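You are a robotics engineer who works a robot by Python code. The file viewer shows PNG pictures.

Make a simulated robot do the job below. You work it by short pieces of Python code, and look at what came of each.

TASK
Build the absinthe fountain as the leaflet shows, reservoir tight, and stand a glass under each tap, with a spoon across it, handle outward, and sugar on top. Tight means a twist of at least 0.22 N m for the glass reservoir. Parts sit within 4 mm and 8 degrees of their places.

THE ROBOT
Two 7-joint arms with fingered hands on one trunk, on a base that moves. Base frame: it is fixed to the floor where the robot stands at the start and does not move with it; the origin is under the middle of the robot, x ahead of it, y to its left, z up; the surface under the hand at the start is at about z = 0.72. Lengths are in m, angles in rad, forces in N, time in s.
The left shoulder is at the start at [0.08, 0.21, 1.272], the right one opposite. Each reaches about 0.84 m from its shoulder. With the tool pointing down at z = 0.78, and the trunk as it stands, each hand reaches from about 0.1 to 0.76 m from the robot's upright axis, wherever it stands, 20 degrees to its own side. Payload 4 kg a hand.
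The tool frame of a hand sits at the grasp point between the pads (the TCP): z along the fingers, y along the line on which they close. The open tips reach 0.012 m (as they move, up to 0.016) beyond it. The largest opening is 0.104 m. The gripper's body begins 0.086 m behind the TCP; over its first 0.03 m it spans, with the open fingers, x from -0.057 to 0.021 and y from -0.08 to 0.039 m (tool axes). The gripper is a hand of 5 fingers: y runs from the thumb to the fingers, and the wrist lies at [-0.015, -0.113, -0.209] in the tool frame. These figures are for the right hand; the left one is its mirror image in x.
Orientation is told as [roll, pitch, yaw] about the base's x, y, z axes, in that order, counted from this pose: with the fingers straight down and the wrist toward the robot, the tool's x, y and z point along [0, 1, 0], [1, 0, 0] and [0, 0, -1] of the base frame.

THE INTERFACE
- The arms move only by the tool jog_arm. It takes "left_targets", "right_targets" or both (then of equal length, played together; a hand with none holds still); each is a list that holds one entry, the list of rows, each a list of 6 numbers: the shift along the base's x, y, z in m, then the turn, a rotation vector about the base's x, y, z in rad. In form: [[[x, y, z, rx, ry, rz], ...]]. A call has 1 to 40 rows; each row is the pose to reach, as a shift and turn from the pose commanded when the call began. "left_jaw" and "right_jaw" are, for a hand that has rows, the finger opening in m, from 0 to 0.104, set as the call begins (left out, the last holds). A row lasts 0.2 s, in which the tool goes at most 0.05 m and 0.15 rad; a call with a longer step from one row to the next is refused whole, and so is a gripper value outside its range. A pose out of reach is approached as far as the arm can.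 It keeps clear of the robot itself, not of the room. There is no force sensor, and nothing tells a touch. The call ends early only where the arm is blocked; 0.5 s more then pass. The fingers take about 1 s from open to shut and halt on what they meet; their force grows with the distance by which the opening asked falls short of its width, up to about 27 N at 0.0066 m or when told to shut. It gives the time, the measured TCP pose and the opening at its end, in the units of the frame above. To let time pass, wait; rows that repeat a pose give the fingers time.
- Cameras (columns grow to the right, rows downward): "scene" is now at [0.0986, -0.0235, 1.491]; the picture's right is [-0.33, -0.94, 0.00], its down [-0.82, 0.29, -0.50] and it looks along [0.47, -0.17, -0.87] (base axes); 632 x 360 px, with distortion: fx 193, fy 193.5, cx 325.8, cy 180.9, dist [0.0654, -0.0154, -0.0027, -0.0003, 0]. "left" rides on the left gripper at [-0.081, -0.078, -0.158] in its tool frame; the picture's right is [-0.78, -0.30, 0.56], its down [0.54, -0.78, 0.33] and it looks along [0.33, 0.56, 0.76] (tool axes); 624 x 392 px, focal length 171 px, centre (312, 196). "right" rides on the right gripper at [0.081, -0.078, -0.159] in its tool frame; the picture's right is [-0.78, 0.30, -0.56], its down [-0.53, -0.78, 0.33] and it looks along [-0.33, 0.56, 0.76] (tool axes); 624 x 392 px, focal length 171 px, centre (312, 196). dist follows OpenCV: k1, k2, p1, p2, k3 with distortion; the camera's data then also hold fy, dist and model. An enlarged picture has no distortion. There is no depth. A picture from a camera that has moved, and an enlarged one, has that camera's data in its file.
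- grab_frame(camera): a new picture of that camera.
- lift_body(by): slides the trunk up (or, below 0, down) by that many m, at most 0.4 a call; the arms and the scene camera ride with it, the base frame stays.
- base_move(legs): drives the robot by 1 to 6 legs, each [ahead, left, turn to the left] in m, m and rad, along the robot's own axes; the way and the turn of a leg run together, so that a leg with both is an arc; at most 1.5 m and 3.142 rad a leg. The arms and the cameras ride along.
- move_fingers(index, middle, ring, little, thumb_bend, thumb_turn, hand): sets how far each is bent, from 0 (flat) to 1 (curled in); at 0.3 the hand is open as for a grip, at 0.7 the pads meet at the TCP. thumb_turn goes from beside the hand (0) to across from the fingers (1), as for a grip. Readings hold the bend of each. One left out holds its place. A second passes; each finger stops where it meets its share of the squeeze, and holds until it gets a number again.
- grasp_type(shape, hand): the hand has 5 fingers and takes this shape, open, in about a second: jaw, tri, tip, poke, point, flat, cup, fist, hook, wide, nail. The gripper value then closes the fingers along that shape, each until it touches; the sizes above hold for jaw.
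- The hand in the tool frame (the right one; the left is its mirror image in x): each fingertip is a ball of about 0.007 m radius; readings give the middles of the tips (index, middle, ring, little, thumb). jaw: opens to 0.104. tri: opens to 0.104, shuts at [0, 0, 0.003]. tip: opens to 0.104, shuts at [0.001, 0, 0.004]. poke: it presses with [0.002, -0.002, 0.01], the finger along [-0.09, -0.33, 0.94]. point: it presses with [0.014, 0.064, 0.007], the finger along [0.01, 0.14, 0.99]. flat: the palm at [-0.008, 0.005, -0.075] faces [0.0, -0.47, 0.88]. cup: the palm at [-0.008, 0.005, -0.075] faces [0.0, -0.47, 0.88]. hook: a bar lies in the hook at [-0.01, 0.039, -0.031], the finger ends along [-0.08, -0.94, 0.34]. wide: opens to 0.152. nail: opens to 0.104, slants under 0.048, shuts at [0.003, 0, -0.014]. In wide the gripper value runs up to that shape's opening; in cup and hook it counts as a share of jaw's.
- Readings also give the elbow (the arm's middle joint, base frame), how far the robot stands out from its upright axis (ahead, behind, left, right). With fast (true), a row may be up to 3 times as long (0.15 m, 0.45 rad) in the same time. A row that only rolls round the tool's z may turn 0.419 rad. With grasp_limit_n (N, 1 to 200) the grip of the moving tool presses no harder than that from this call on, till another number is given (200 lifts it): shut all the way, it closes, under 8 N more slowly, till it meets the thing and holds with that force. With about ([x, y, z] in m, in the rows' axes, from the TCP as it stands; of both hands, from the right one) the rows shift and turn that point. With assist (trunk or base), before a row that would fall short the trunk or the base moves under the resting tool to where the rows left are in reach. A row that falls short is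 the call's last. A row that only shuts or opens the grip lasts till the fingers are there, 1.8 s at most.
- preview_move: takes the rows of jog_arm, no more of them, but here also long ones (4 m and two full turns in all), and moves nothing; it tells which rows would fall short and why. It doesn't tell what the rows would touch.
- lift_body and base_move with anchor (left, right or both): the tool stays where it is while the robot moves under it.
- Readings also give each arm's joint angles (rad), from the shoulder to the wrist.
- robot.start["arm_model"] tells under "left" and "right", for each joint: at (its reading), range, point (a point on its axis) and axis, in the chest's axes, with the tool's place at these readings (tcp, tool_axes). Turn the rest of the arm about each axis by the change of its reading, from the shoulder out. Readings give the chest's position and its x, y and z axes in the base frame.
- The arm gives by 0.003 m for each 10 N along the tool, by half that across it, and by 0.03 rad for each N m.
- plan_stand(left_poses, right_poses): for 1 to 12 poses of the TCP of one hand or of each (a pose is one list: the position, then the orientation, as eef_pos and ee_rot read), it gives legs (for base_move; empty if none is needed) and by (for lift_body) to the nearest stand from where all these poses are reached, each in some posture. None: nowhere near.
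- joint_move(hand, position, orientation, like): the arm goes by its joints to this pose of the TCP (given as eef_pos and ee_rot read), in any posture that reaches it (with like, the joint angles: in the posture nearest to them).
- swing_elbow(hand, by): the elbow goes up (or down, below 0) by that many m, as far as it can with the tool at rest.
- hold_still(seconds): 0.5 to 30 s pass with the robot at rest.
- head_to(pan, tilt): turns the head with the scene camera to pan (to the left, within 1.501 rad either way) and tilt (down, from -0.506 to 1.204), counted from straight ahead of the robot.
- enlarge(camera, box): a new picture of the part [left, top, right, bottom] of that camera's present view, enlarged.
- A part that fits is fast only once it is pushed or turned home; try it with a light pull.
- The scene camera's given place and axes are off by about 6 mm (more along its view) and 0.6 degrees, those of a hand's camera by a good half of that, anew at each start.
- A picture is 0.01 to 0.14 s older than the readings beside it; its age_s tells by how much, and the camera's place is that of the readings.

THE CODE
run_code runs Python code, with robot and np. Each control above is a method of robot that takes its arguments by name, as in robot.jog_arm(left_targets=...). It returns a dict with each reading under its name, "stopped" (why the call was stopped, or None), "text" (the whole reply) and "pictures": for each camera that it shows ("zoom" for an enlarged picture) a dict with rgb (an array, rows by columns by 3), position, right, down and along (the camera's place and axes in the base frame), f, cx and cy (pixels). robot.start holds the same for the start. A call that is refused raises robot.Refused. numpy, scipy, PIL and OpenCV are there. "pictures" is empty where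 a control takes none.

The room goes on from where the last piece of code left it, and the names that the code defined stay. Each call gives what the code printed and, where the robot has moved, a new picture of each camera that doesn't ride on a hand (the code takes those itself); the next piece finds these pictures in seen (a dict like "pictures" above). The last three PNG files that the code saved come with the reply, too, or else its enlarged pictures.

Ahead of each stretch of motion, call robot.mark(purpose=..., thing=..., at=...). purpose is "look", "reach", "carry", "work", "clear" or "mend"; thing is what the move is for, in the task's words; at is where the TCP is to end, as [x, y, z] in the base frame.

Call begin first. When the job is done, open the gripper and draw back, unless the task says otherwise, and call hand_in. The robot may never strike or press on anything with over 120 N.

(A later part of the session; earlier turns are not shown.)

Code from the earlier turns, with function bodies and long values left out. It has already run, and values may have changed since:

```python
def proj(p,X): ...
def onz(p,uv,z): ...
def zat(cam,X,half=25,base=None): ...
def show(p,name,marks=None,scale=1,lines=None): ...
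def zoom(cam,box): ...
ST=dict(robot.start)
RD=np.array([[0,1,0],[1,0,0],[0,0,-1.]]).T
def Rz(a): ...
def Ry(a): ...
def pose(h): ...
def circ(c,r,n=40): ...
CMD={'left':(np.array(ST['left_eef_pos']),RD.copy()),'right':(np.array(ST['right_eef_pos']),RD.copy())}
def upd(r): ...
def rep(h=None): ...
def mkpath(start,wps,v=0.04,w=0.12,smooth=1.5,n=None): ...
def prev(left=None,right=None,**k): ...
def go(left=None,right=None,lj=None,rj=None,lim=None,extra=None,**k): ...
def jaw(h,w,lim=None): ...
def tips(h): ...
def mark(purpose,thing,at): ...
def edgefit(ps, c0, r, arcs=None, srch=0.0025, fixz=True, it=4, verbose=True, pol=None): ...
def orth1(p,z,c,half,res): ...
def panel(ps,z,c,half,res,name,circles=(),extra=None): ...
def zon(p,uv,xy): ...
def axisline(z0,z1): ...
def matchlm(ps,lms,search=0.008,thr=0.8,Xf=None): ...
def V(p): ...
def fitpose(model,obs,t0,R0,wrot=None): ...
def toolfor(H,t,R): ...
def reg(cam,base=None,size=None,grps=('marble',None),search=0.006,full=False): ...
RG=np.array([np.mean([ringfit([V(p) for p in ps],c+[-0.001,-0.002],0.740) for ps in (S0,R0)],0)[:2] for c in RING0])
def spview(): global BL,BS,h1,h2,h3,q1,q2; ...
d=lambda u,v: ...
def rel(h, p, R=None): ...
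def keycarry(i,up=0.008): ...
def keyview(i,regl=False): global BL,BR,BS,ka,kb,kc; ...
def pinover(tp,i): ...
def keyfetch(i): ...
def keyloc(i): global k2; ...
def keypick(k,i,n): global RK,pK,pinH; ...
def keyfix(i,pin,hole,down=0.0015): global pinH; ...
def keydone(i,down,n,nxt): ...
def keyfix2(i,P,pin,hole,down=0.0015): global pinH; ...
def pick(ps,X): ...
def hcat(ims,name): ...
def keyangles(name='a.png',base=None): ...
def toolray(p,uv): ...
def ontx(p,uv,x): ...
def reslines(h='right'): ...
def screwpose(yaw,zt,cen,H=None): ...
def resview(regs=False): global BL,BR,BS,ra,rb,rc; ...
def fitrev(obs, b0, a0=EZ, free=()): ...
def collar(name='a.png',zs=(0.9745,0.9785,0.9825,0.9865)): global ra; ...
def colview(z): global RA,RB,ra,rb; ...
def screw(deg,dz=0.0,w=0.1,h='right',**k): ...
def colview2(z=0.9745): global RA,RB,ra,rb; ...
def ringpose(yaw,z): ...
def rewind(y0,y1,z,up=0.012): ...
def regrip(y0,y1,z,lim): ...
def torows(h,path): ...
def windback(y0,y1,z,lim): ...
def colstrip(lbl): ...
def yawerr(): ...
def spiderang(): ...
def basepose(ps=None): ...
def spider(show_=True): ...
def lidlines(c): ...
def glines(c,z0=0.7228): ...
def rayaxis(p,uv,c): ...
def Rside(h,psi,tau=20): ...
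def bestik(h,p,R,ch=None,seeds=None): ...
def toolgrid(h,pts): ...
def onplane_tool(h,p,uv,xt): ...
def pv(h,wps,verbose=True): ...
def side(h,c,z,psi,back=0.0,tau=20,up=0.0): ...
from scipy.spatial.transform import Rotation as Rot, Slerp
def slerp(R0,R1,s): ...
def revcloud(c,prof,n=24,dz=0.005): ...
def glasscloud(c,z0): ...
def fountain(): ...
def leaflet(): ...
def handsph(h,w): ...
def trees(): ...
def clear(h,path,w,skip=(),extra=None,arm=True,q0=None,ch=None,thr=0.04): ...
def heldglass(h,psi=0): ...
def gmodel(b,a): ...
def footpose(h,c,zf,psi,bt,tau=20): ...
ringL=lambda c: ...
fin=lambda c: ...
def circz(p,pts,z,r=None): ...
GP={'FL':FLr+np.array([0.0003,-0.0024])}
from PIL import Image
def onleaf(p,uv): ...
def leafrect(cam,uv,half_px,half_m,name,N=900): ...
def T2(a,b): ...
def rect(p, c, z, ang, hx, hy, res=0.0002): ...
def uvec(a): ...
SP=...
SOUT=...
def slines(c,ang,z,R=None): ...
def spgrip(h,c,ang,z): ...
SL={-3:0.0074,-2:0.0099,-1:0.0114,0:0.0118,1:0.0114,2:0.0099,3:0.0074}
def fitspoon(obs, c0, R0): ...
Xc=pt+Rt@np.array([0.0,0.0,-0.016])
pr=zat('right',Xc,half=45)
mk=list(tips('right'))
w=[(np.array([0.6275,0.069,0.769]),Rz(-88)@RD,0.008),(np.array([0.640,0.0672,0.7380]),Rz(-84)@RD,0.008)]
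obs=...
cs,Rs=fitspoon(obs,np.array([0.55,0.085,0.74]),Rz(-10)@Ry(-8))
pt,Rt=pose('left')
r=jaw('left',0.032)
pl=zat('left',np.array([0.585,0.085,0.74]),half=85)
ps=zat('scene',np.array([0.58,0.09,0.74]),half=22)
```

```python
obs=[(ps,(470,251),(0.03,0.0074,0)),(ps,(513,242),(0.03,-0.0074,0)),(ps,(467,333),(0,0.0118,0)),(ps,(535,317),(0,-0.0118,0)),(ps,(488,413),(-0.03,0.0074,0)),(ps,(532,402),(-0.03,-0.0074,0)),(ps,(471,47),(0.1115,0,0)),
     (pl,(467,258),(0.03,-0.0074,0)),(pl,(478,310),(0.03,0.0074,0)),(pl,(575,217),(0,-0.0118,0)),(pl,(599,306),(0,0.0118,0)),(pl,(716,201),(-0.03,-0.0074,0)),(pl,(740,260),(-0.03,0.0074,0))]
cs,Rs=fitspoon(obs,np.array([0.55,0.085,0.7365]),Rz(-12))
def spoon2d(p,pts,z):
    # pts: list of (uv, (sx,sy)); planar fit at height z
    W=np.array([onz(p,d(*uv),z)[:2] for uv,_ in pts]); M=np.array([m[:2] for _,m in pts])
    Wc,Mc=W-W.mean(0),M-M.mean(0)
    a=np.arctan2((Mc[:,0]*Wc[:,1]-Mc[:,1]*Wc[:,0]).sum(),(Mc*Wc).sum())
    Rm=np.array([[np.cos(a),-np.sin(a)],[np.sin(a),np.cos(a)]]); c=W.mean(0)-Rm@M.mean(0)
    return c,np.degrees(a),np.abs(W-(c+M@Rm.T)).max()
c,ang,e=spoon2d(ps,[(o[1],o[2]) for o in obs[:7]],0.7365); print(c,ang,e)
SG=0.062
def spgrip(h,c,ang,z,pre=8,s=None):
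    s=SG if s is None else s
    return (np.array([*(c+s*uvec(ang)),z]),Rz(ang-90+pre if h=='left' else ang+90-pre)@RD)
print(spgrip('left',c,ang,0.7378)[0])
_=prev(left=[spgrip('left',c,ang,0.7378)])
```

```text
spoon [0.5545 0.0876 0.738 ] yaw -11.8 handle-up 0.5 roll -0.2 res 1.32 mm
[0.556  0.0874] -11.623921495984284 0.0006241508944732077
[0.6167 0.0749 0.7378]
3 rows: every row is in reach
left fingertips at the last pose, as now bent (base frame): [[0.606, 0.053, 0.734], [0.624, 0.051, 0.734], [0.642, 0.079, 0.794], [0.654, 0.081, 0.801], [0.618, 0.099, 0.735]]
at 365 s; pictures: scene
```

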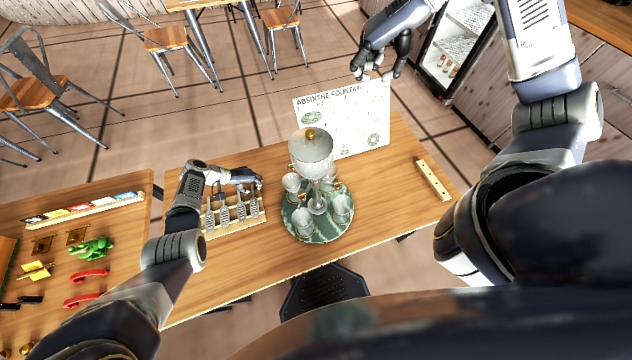

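```python
g,Rg=spgrip('left',c,ang,0.7373)
mark('mend','spoon',list(g))
r=go(left=[(g+[0.004,0,0.003],Rg,0.012),(g,Rg,0.004)])
rep('left')
r=jaw('left',0.0,lim=10)
rep('left'); print(ST['left_fingertips'])
def sview(h,cg,ang=None):
    global ps,pl
    pl=zat(h,np.array(cg),half=85); show(pl,'b.png',scale=1.5)
    ps=zat('scene',np.array(cg),half=22); show(ps,'a.png',scale=1.5)
sview('left',[0.58,0.085,0.74])
z1=zat('left',pose('left')[0],half=28); show(z1,'c.png',marks=list(tips('left')),scale=1.5)
```

```text
left [0.6179 0.0754 0.7381] [ -0.5   0.2 -93.6] w 0.0316 err mm [1.2 0.5 0.8] deg [0.2  0.45 0.06] q [0.209, 0.768, -0.319, 0.447, 0.916, -1.271, -1.792]
t 366.1 stopped None chest [0.054, -0.0041, 1.2694] [0.0496, -0.0037, -0.133]
left [0.618  0.0755 0.7383] [ -0.5   0.2 -93.6] w 0.0064 err mm [1.3 0.6 1. ] deg [0.2  0.45 0.06] q [0.209, 0.768, -0.319, 0.445, 0.916, -1.271, -1.792]
t 367.6 stopped None chest [0.0539, -0.004, 1.2694] [0.0496, -0.0037, -0.133]
[[-0.0093, 0.0061, 0.0041], [0.0095, 0.0091, 0.0029], [0.0248, -0.0065, -0.0573], [0.0362, -0.0079, -0.0646], [0.0001, -0.0136, 0.0027]]
at 368 s; pictures: scene, b.png, a.png, c.png
```

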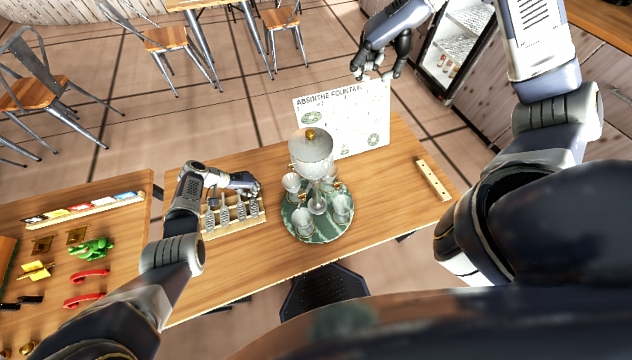

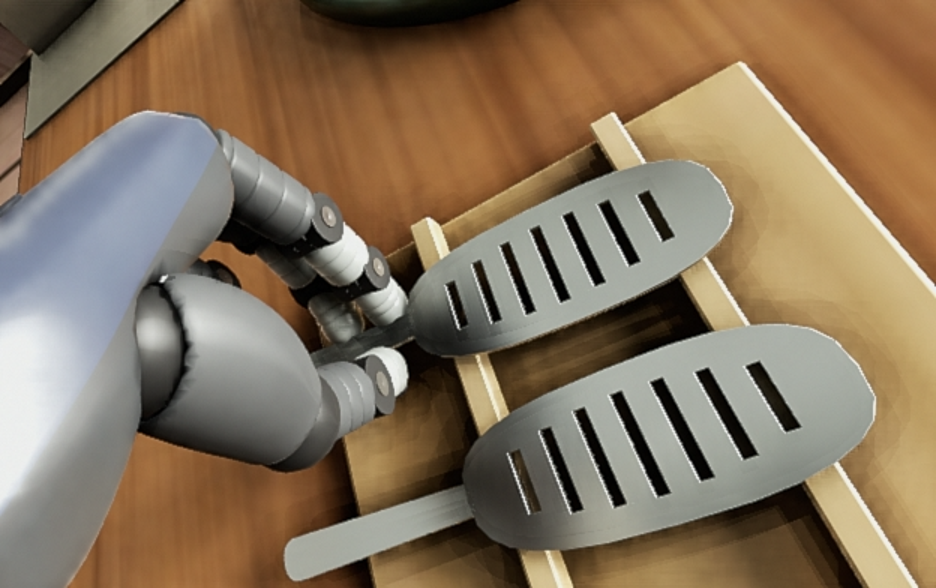

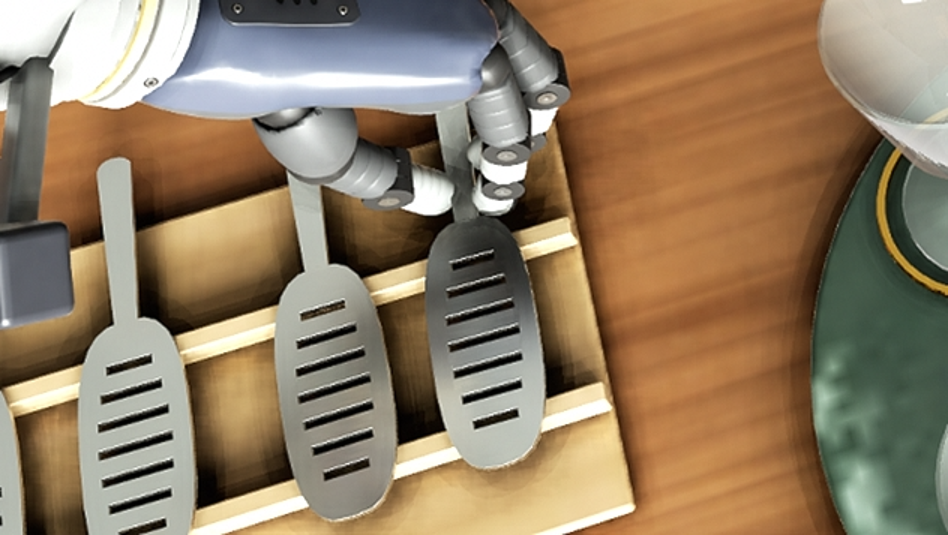

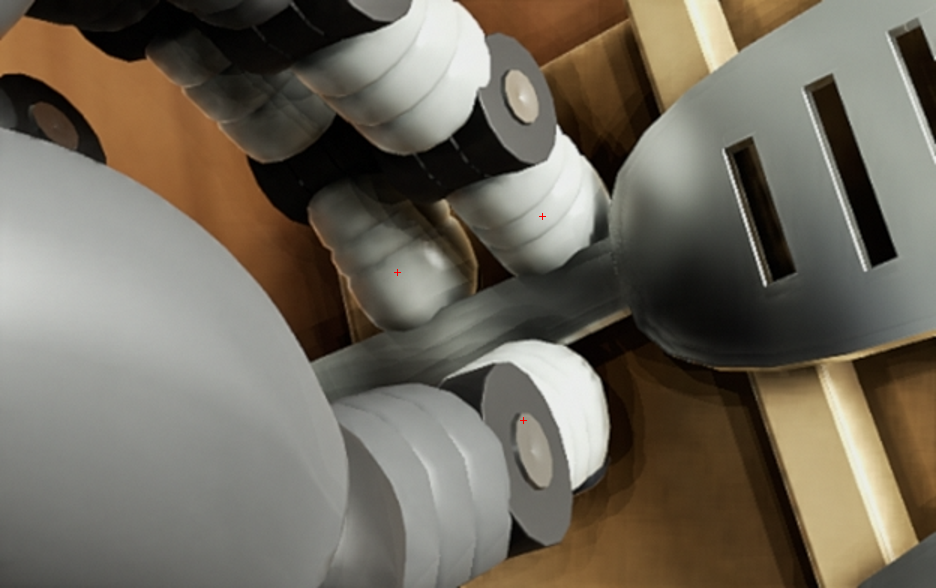

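```python
def autoslots(p,c,R,search=0.004):
    pass
obs=[(ps,(451,266),(0.03,0.0074,0)),(ps,(494,255),(0.03,-0.0074,0)),(ps,(448,347),(0,0.0118,0)),(ps,(519,330),(0,-0.0118,0)),(ps,(474,426),(-0.03,0.0074,0)),(ps,(518,413),(-0.03,-0.0074,0)),
     (pl,(450,282),(0.03,-0.0074,0)),(pl,(463,328),(0.03,0.0074,0)),(pl,(535,227),(0,-0.0118,0)),(pl,(565,300),(0,0.0118,0)),(pl,(645,192),(-0.03,-0.0074,0)),(pl,(670,239),(-0.03,0.0074,0))]
cs,Rs=fitspoon(obs,np.array([0.55,0.085,0.7365]),Rz(-12))
def inhand(h,cs,Rs,ss=(0.05,0.06,0.07,0.09,0.1115)):
    pt,Rt=pose(h)
    print([ (s_,list(np.round(Rt.T@(cs+Rs@np.array([s_,0,-0.0007])-pt)*1000,1))) for s_ in ss])
inhand('left',cs,Rs)
r=go(left=[(g+np.array([*(-0.001*uvec(ang)),0.007]),Rg,0.003)])
rep('left'); print(ST['left_fingertips'])
sview('left',[0.58,0.085,0.745])
z1=zat('left',pose('left')[0],half=28); show(z1,'c.png',marks=list(tips('left')),scale=1.5)
```

```text
spoon [0.556  0.0893 0.7364] yaw -9.9 handle-up 1.0 roll 1.4 res 0.92 mm
[(0.05, [np.float64(-13.0), np.float64(-4.4), np.float64(1.9)]), (0.06, [np.float64(-3.1), np.float64(-3.3), np.float64(1.7)]), (0.07, [np.float64(6.8), np.float64(-2.2), np.float64(1.4)]), (0.09, [np.float64(26.7), np.float64(-0.0), np.float64(0.9)]), (0.1115, [np.float64(48.1), np.float64(2.4), np.float64(0.4)])]
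left [0.6168 0.0744 0.7461] [ -0.5   0.2 -93.6] w 0.004 err mm [ 1.  -0.7  1.8] deg [0.2  0.45 0.06] q [0.218, 0.752, -0.323, 0.497, 0.908, -1.293, -1.765]
t 368.9 stopped None chest [0.0539, -0.004, 1.2694] [0.0496, -0.0037, -0.133]
[[-0.0093, 0.0061, 0.0041], [0.0085, 0.0089, 0.0045], [0.0254, -0.0067, -0.065], [0.0364, -0.0058, -0.0702], [0.0, -0.0124, 0.0027]]
at 369 s; pictures: scene, b.png, a.png, c.png
```

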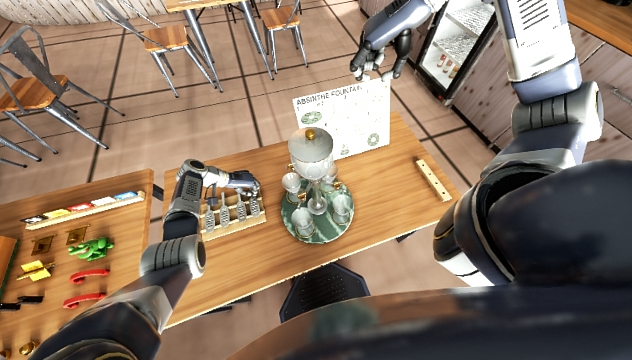

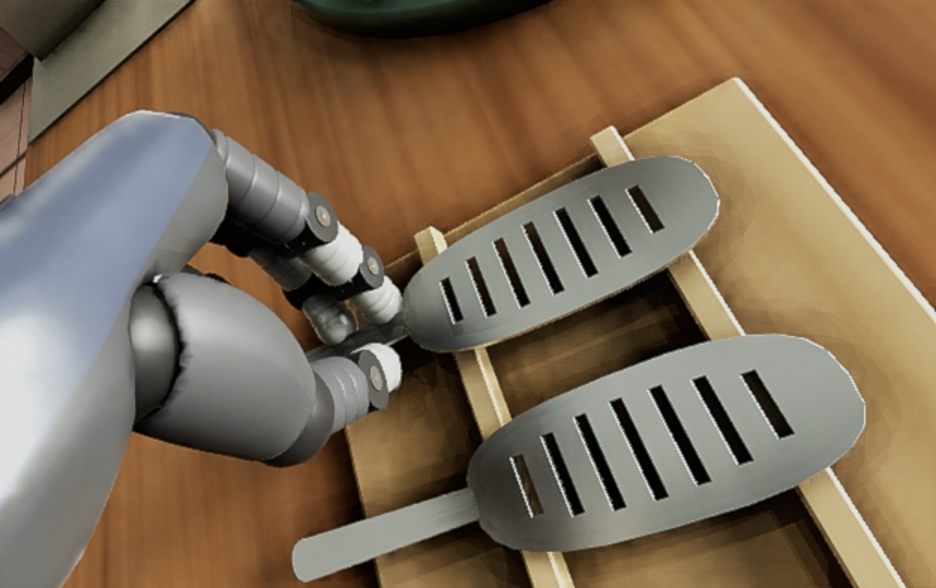

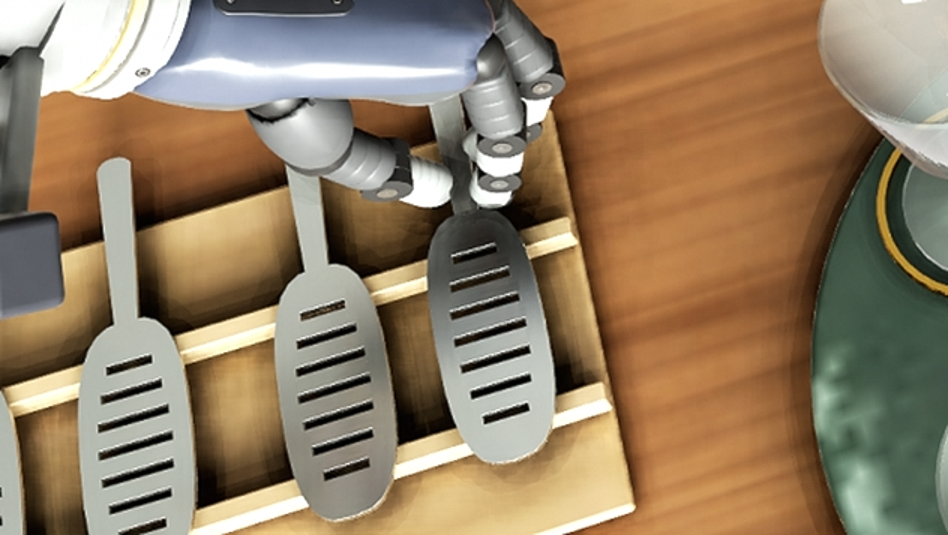

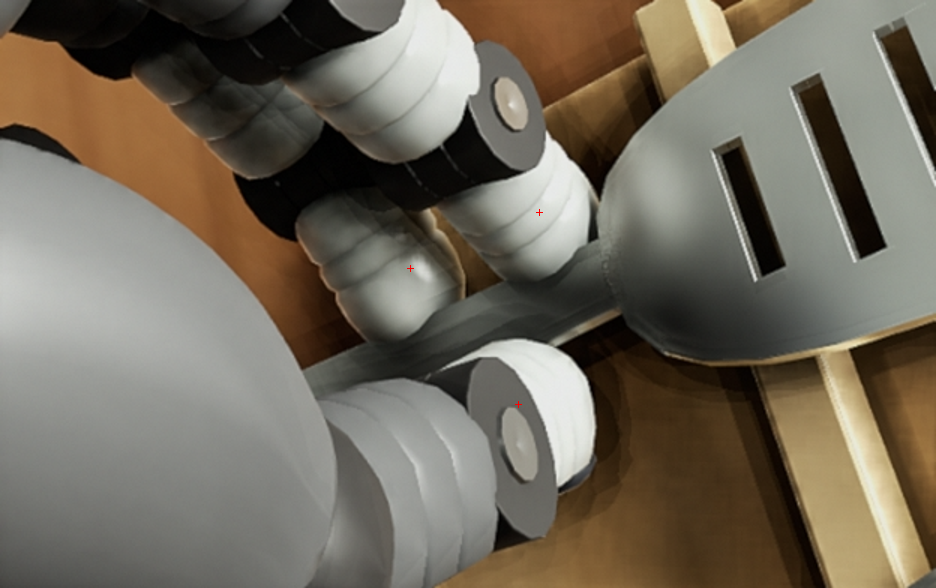

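```python
from scipy.optimize import minimize
from scipy.ndimage import gaussian_filter, map_coordinates
def spoon_edges():
    P=[];Tn=[]
    for k,hl in SL.items():
        for sx in (-0.00175,0.00175):
            for y in np.linspace(-hl*0.85,hl*0.85,7): P.append((k*0.01+sx,y,0)); Tn.append((0,1,0))
        for sy in (-hl,hl):
            for x in (-0.0008,0,0.0008): P.append((k*0.01+x,sy,0)); Tn.append((1,0,0))
    t=np.linspace(0.35,2*np.pi-0.35,90)
    f=lambda t:np.column_stack([0.0468*np.sign(np.cos(t))*np.abs(np.cos(t))**(2/2.6),0.018*np.sign(np.sin(t))*np.abs(np.sin(t))**(2/2.6),0*t])
    A=f(t);B=f(t+1e-3)-A;B/=np.linalg.norm(B,axis=1)[:,None]
    P+=list(map(tuple,A));Tn+=list(map(tuple,B))
    for x in np.linspace(0.05,0.105,12):
        for sg in (-1,1): P.append((x,sg*(0.0044+(x-0.0465)*0.0264),0)); Tn.append((1,0,0))
    return np.array(P),np.array(Tn)
SE,STn=spoon_edges()
def edgefit(pics,c0,R0,E=SE,Tn=STn,sig=(0.0012,0.0006,0.0003),dof=6,starts=None):
    x=np.zeros(6)
    sc=np.array([1e-3]*3+[0.02]*3)
    for si,sg in enumerate(sig):
        G=[]
        for p in pics:
            pxm=p['f']/np.linalg.norm(np.array(p['position'])-c0)
            im=np.asarray(p['rgb'],float)
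            s_=max(0.8,sg*pxm)
            gx=np.stack([gaussian_filter(im[...,k],s_,order=(0,1)) for k in range(3)])*s_
            gy=np.stack([gaussian_filter(im[...,k],s_,order=(1,0)) for k in range(3)])*s_
            if si==0:
                # coarse: blur the edge strength, not the picture
                s2=max(0.8,0.0003*pxm)
                g0x=np.stack([gaussian_filter(im[...,k],s2,order=(0,1)) for k in range(3)])*s2; g0y=np.stack([gaussian_filter(im[...,k],s2,order=(1,0)) for k in range(3)])*s2
                M=np.sqrt((g0x**2+g0y**2).mean(0)); M=gaussian_filter(np.tanh(M/12),s_)
                G.append((M,None))
            else: G.append((gx,gy))
        def cost(y):
            y=np.r_[y,np.zeros(6-len(y))] if dof==6 else np.array([y[0],y[1],0,0,0,y[2]])
            Rm=Rot.from_rotvec(y[3:]*sc[3:]).as_matrix()@R0; cc=c0+y[:3]*sc[:3]
            X=cc+E@Rm.T; X2=X+1e-3*Tn@Rm.T; tot=0
            for p,(gx,gy) in zip(pics,G):
                u=np.array(proj(p,X)); 
                if gy is None:
                    tot+=map_coordinates(gx,[u[:,1],u[:,0]],order=1,mode='constant').mean(); continue
                t=np.array(proj(p,X2))-u; t/=np.linalg.norm(t,axis=1)[:,None]
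                v=sum((map_coordinates(gx[k],[u[:,1],u[:,0]],order=1,mode='constant')*t[:,1]-map_coordinates(gy[k],[u[:,1],u[:,0]],order=1,mode='constant')*t[:,0])**2 for k in range(3))
                tot+=np.tanh(np.sqrt(v/3)/15).mean()
            return -tot
        y0=x if dof==6 else x[[0,1,5]]
        S=[y0] if (si>0 or starts is None) else [y0+np.array(s_) for s_ in starts]
        best=min((minimize(cost,s_,method='Powell',options=dict(xtol=1e-2,ftol=1e-4,direc=np.eye(len(y0))*0.5),bounds=[(v-6,v+6) for v in s_]) if False else minimize(cost,s_,method='Nelder-Mead',options=dict(initial_simplex=np.vstack([s_,s_+np.eye(len(y0))*(1.5 if si==0 else 0.4)]),xatol=0.02,fatol=1e-4,maxfev=900)) for s_ in S),key=lambda r_:r_.fun)
        x=best.x if dof==6 else np.array([best.x[0],best.x[1],0,0,0,best.x[2]])
    return c0+x[:3]*sc[:3],Rot.from_rotvec(x[3:]*sc[3:]).as_matrix()@R0,-best.fun/len(pics)
def sdesc(cs,Rs,q=None):
    print('spoon',np.round(cs,4),'yaw %.1f handle-up %.1f roll %.1f'%(np.degrees(np.arctan2(Rs[1,0],Rs[0,0])),np.degrees(np.arcsin(Rs[2,0])),np.degrees(np.arcsin(Rs[2,1]))),'' if q is None else 'score %.2f'%q)
def sfull(cs,Rs):
    L=slines(cs,0,cs[2],Rs)[:2]
    for k,hl in SL.items(): L.append(cs+np.array([[k*0.01-0.00175,-hl,0],[k*0.01+0.00175,-hl,0],[k*0.01+0.00175,hl,0],[k*0.01-0.00175,hl,0],[k*0.01-0.00175,-hl,0]])@Rs.T)
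    return L
def inhand(h,cs,Rs,ss=(0.05,0.06,0.07,0.09,0.1115)):
    pt,Rt=pose(h)
    print('; '.join('%.3f:%s'%(s_,np.round(Rt.T@(cs+Rs@np.array([s_,0,-0.0007])-pt)*1000,1).tolist()) for s_ in ss))
cs1,Rs1,q=edgefit([ps,pl],cs+np.array([-0.001,-0.002,0.007]),Rz(2)@Rs)
sdesc(cs1,Rs1,q); inhand('left',cs1,Rs1)
show(ps,'a.png',scale=1.5,lines=sfull(cs1,Rs1)); show(pl,'b.png',scale=1.5,lines=sfull(cs1,Rs1))
```

```text
spoon [0.5558 0.0859 0.7403] yaw -7.9 handle-up 4.1 roll 0.1 score 0.77
0.050:[-11.8, -3.9, 3.0]; 0.060:[-1.8, -3.2, 2.2]; 0.070:[8.1, -2.4, 1.4]; 0.090:[28.0, -0.9, -0.2]; 0.112:[49.3, 0.7, -1.9]
at 369 s; pictures: a.png, b.png
```

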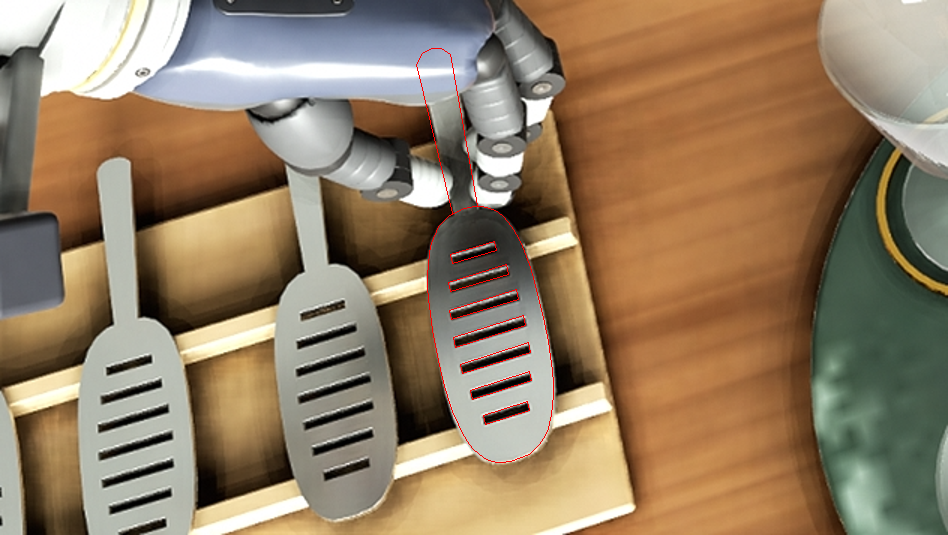

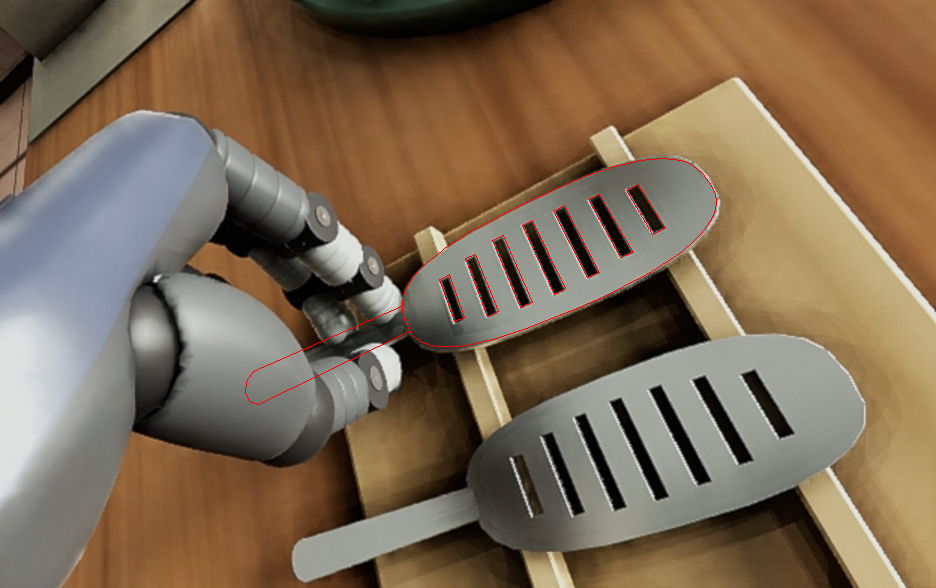

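```python
r=go(left=[(g+np.array([*(-0.004*uvec(ang)),0.022]),Rg,0.003)])
rep('left'); print(ST['left_fingertips'])
sview('left',[0.58,0.085,0.75])
z1=zat('left',pose('left')[0],half=28); show(z1,'c.png',marks=list(tips('left')),scale=1.5)
```

```text
left [0.6123 0.0745 0.7592] [ -0.5   0.2 -93.6] w 0.004 err mm [-0.5 -1.2 -0.1] deg [0.2  0.45 0.06] q [0.241, 0.719, -0.332, 0.607, 0.888, -1.346, -1.709]
t 370.5 stopped None chest [0.0539, -0.004, 1.2694] [0.0496, -0.0037, -0.133]
[[-0.0093, 0.0061, 0.0041], [0.0085, 0.0089, 0.0045], [0.0247, -0.004, -0.0649], [0.0371, -0.0051, -0.0698], [0.0, -0.0124, 0.0027]]
at 370 s; pictures: scene, b.png, a.png, c.png
```

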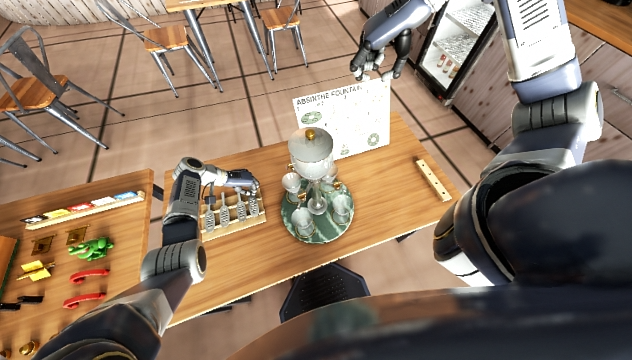

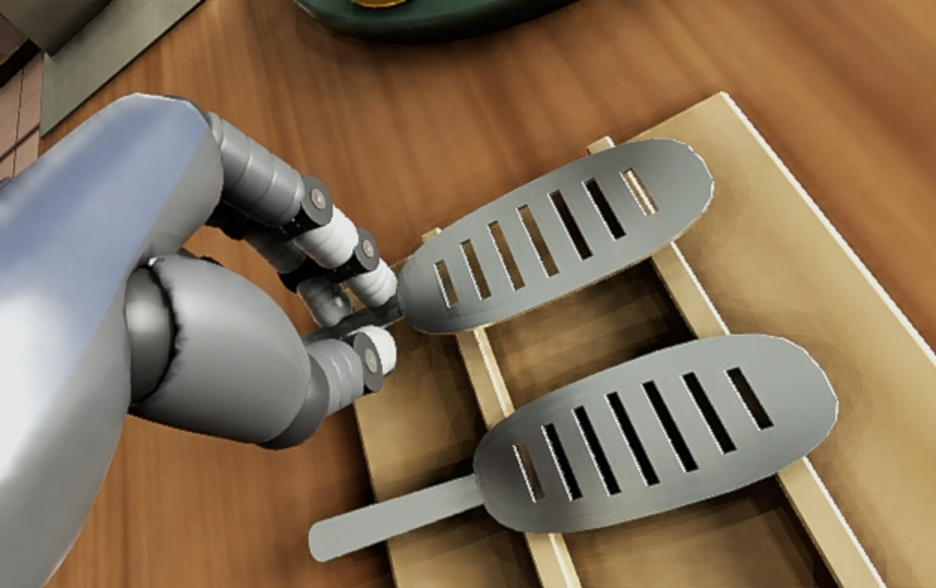

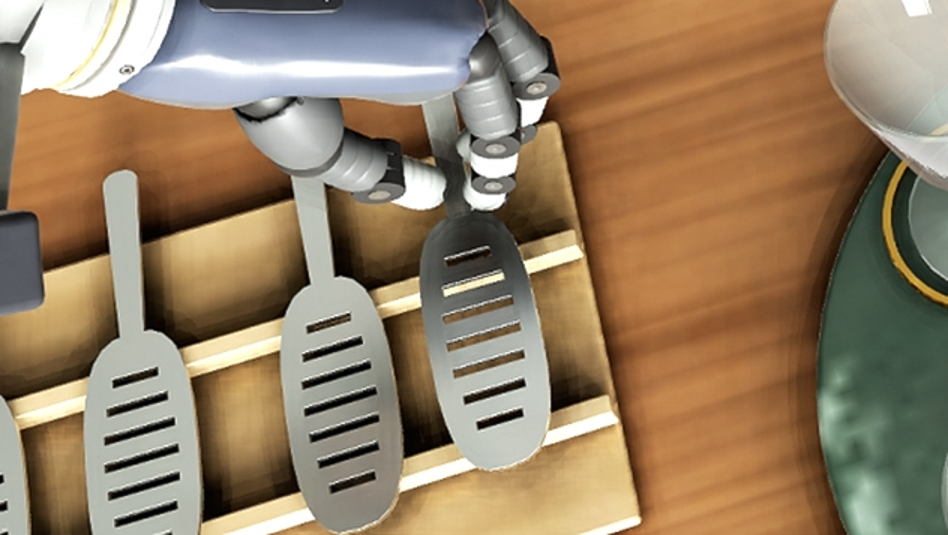

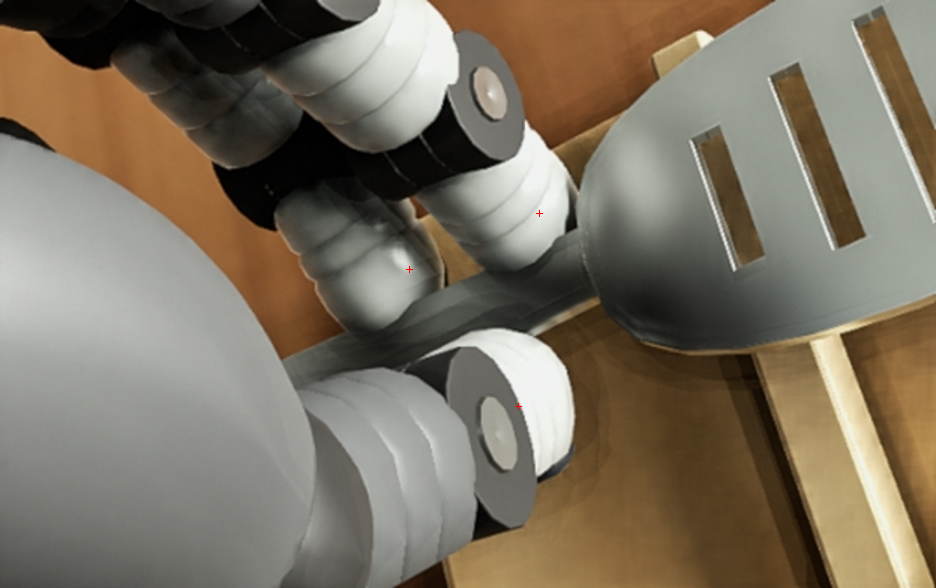

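```python
cs2,Rs2,q=edgefit([ps,pl],cs1+np.array([-0.003,0,0.013]),Rs1)
sdesc(cs2,Rs2,q); inhand('left',cs2,Rs2)
# in-hand pose from the hand camera alone (free of the arm's reading noise)
def incam(p,cs,Rs):
    Rc=np.column_stack([p['right'],p['down'],p['along']])
    return Rc.T@(cs-np.array(p['position'])),Rc.T@Rs
show(ps,'a.png',scale=1.5,lines=sfull(cs2,Rs2)); show(pl,'b.png',scale=1.5,lines=sfull(cs2,Rs2))
c_h,R_h,q=edgefit([pl],cs2,Rs2,sig=(0.0006,0.0005,0.0003)); sdesc(c_h,R_h,q)
IH0=incam(pl,c_h,R_h)
```

```text
spoon [0.5518 0.0855 0.7572] yaw -7.8 handle-up 4.3 roll 1.6 score 0.64
0.050:[-11.3, -3.5, -1.0]; 0.060:[-1.4, -2.7, -1.8]; 0.070:[8.6, -2.0, -2.7]; 0.090:[28.4, -0.5, -4.3]; 0.112:[49.8, 1.1, -6.1]
spoon [0.5522 0.0849 0.7571] yaw -7.7 handle-up 2.5 roll 0.1 score 0.75
at 370 s; pictures: a.png, b.png
```

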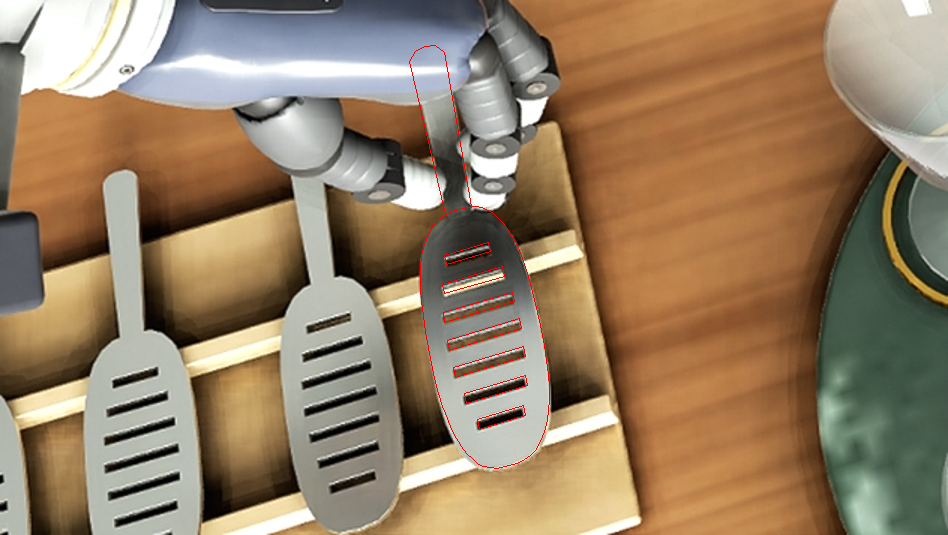

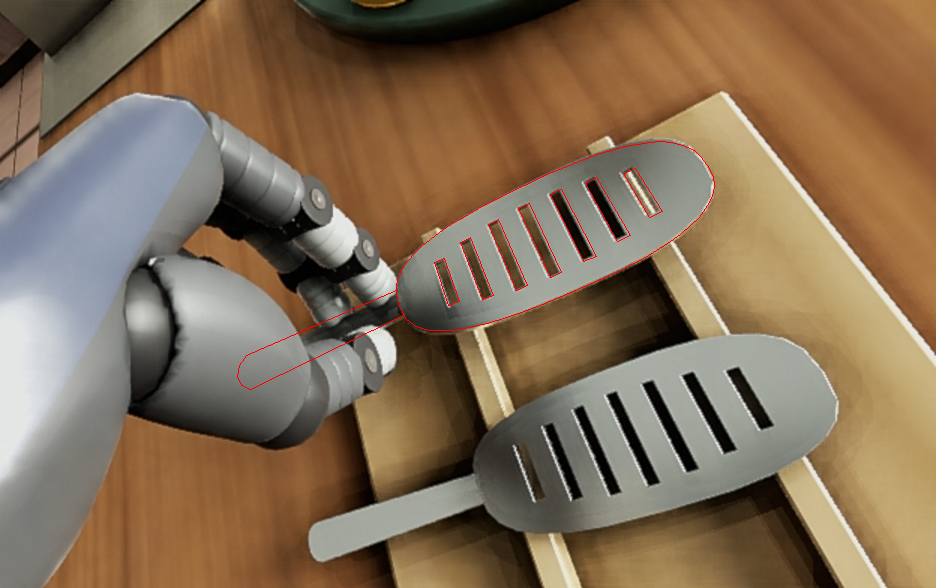

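```python
IMG0=np.array(zoom('left',[230,130,440,270])['rgb'])
def toolfrom(H,cs,Rs):
    # H=(t,Rh): spoon in tool frame -> tool pose
    R=Rs@H[1].T
    return (np.array(cs)-R@H[0],R)
pt,Rt=pose('left')
Rh=Rt.T@(Rz(-7.8)@Ry(-3.8))
th=np.array([-0.0015,-0.003,0.0015])-Rh@np.array([0.06,0,0])
H1=(th,Rh); print(th)
ZS=0.7384+0.1242+0.0014
TG={k:(np.array(RG[i])+GP[k])/2 for i,k in enumerate(('FL','NL','NR','FR'))}
AZ={'FL':37.2,'NL':127.2,'NR':-142.8,'FR':-52.8}
def spcloud(H): 
    P=np.vstack([SOUT[0],np.linspace([0.046,0,0],[0.1115,0,0],12)])
    return H[0]+P@H[1].T
def sat(H,k,dr,dz,dyaw=0,dt=0):
    a=AZ[k]
    return toolfrom(H,[*(TG[k]+dr*uvec(a)+dt*uvec(a+90)),ZS+dz],Rz(a+dyaw))
w=[toolfrom(H1,[0.553,0.083,0.80],Rz(-5)@Ry(-2))+(0.012,),toolfrom(H1,[0.562,0.02,0.875],Rz(15))+(0.022,),sat(H1,'FL',0.025,0.022)+(0.02,),sat(H1,'FL',0.0,0.018)+(0.012,),sat(H1,'FL',0,0.008)+(0.006,)]
path=mkpath(CMD['left'],w,w=0.07)
_=clear('left',path,0.004,extra=spcloud(H1),thr=0.06)
_=prev(left=w,w=0.07)
```

```text
[-0.0612 -0.0074  0.006 ]
left 20 rows: {'fountain': (30, 'cam', 17), 'gA': (9, 'held', 19), 'table': (29, 'tip', 0)}
20 rows: every row is in reach
left fingertips at the last pose, as now bent (base frame): [[0.573, -0.06, 0.871], [0.588, -0.05, 0.869], [0.596, -0.027, 0.937], [0.605, -0.018, 0.941], [0.568, -0.04, 0.871]]
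at 370 s; pictures: scene, 1275_zoom.png
```

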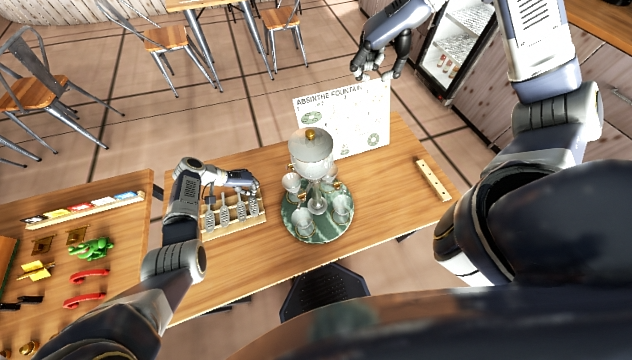

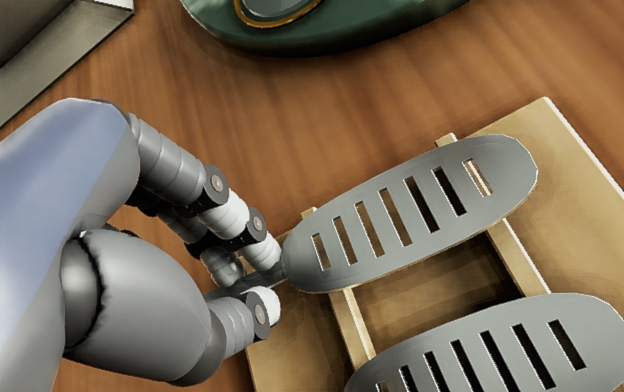

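```python
mark('carry','spoon',list(sat(H1,'FL',0,0)[0]))
w=[toolfrom(H1,[0.553,0.083,0.80],Rz(-5)@Ry(-2))+(0.012,),toolfrom(H1,[0.565,0.025,0.888],Rz(18))+(0.02,)]
r=go(left=w,w=0.07)
rep('left'); print(ST['left_fingertips'])
IMG1=np.array(zoom('left',[230,130,440,270])['rgb'])
Image.fromarray(np.hstack([IMG0,IMG1]).astype(np.uint8)).save('a.png')
```

```text
left [0.6227 0.0432 0.8913] [ -4.3   0.4 -68. ] w 0.0042 err mm [-2.   1.8  1.9] deg [-0.07  0.03 -0.17] q [0.225, 0.648, -0.284, 1.155, 0.744, -1.471, -0.949]
t 373.0 stopped None chest [0.0536, -0.0041, 1.2694] [0.0496, -0.0037, -0.133]
[[-0.0093, 0.0061, 0.0041], [0.0085, 0.0081, 0.0036], [0.0247, -0.004, -0.0649], [0.0371, -0.0051, -0.0698], [0.0, -0.0124, 0.0027]]
at 373 s; pictures: scene, a.png
```

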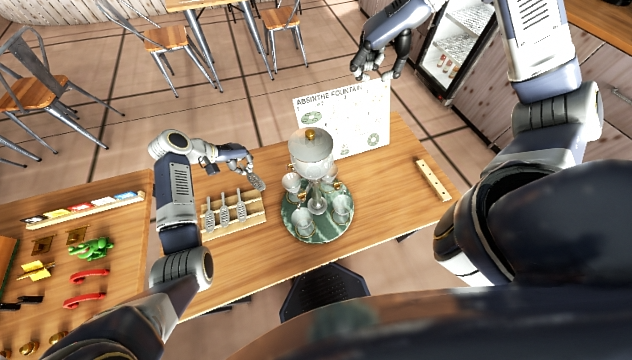

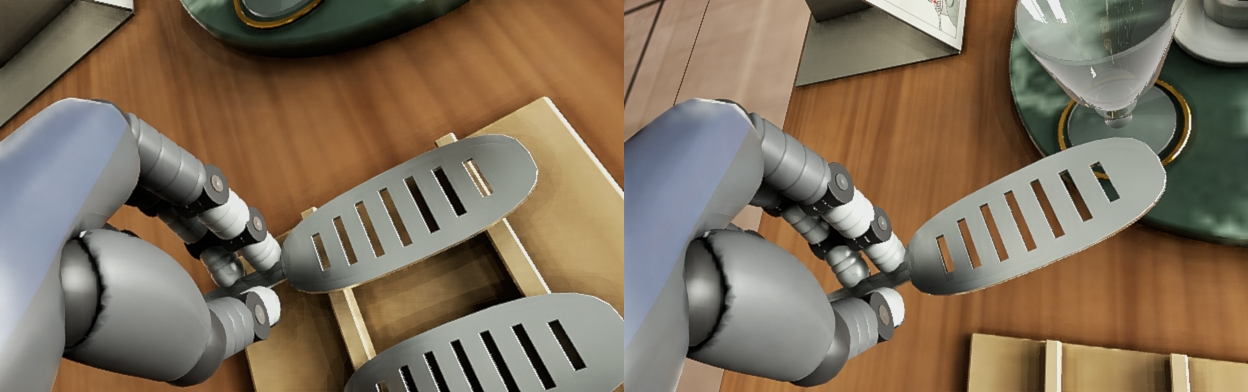

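```python
def sfit(h,H,other=True,name=True):
    global ps,pl
    pt,Rt=pose(h); c0=pt+Rt@H[0]; R0=Rt@H[1]
    pl=zat(h,c0+R0@np.array([0.012,0,0]),half=80); ps=zat('scene',c0+R0@np.array([0.02,0,0]),half=24)
    a,Ra,qa=edgefit([pl],c0,R0); print('hand ',end=''); sdesc(a,Ra,qa)
    if other:
        b,Rb,qb=edgefit([ps],a,Ra); print('scene',end=''); sdesc(b,Rb,qb)
        c_,Rc_,qc=edgefit([ps,pl],a,Ra); print('both ',end=''); sdesc(c_,Rc_,qc)
        show(ps,'a.png',scale=1.5,lines=sfull(c_,Rc_)); inhand(h,c_,Rc_)
    show(pl,'b.png',scale=1.5,lines=sfull(a,Ra)); inhand(h,a,Ra)
    return (a,Ra),((c_,Rc_) if other else None)
A_,B_=sfit('left',H1)
```

```text
hand spoon [0.5629 0.0278 0.8943] yaw 16.0 handle-up -3.5 roll -1.2 score 0.81
scenespoon [0.5586 0.027  0.8989] yaw 16.4 handle-up -2.4 roll 1.4 score 0.76
both spoon [0.5628 0.0275 0.893 ] yaw 16.6 handle-up -1.6 roll -0.7 score 0.74
0.050:[-11.6, -3.2, 1.3]; 0.060:[-1.6, -2.3, 0.8]; 0.070:[8.3, -1.3, 0.3]; 0.090:[28.2, 0.6, -0.6]; 0.112:[49.6, 2.6, -1.7]
0.050:[-11.6, -2.9, 1.7]; 0.060:[-1.6, -1.9, 1.5]; 0.070:[8.3, -0.8, 1.4]; 0.090:[28.2, 1.3, 1.1]; 0.112:[49.6, 3.6, 0.8]
at 373 s; pictures: a.png, b.png
```

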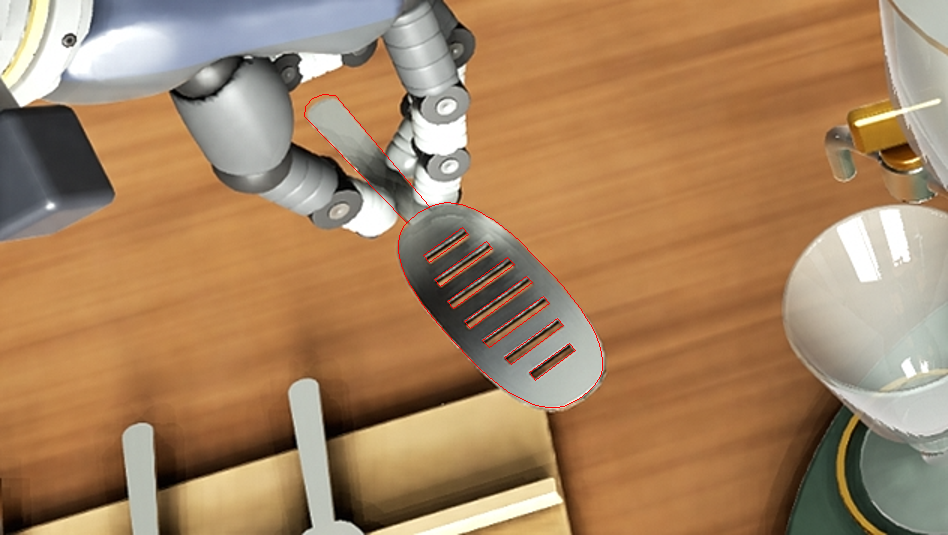

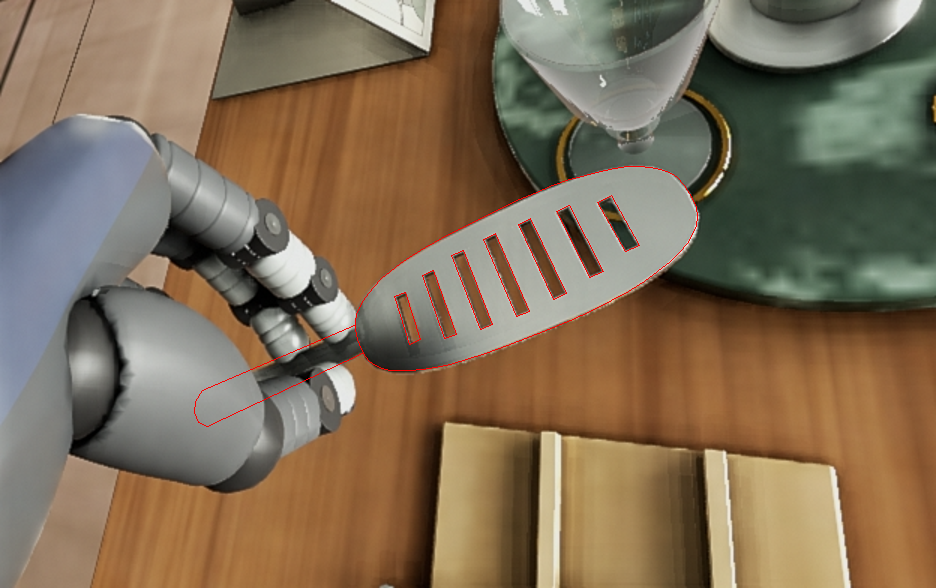

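```python
pt,Rt=pose('left')
Rw=Rz(16.4)@Ry(2.4)
H1=(Rt.T@(np.array([0.5628,0.0276,0.8935])-pt),Rt.T@Rw); print(H1[0])
w=[sat(H1,'FL',0.022,0.024)+(0.022,),sat(H1,'FL',0.0,0.016)+(0.012,),sat(H1,'FL',0,0.006)+(0.006,)]
r=go(left=w,w=0.07)
rep('left'); print(ST['left_fingertips'])
A_,B_=sfit('left',H1)
rimL=lambda c:[circ(np.array([c[0],c[1],0.8626]),0.0363)]
show(ps,'a.png',scale=1.5,lines=slines(TG['FL'],37.2,ZS+0.006)+rimL(GP['FL']))
show(pl,'b.png',scale=1.5,lines=sfull(*A_)[:2]+rimL(GP['FL']))
print(TG['FL'])
```

```text
[-0.0614 -0.008   0.0025]
left [ 0.5761 -0.0483  0.8721] [ -2.1   0.2 -47.2] w 0.0048 err mm [0.8 0.2 1.7] deg [-0.1   0.2  -0.01] q [0.01, 0.415, -0.351, 1.436, 0.386, -1.225, -0.333]
t 375.5 stopped None chest [0.0534, -0.0043, 1.2694] [0.0496, -0.0037, -0.133]
[[-0.0093, 0.0061, 0.0041], [0.0085, 0.0081, 0.0036], [0.0247, -0.004, -0.0649], [0.0371, -0.0051, -0.0698], [-0.0006, -0.0122, 0.0032]]
hand spoon [ 0.5257 -0.0841  0.8733] yaw 38.4 handle-up -0.4 roll 1.0 score 0.66
scenespoon [ 0.5235 -0.0843  0.8741] yaw 38.7 handle-up 0.4 roll 0.6 score 0.72
both spoon [ 0.5258 -0.0846  0.8707] yaw 39.0 handle-up 0.1 roll -0.7 score 0.63
0.050:[-11.6, -4.2, 2.5]; 0.060:[-1.6, -3.5, 2.1]; 0.070:[8.3, -2.9, 1.7]; 0.090:[28.3, -1.5, 0.9]; 0.112:[49.7, -0.1, 0.1]
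0.050:[-11.4, -4.2, 0.3]; 0.060:[-1.5, -3.4, -0.0]; 0.070:[8.5, -2.6, -0.3]; 0.090:[28.4, -1.1, -0.9]; 0.112:[49.9, 0.6, -1.6]
[ 0.5248 -0.0844]
at 375 s; pictures: scene, a.png, b.png
```

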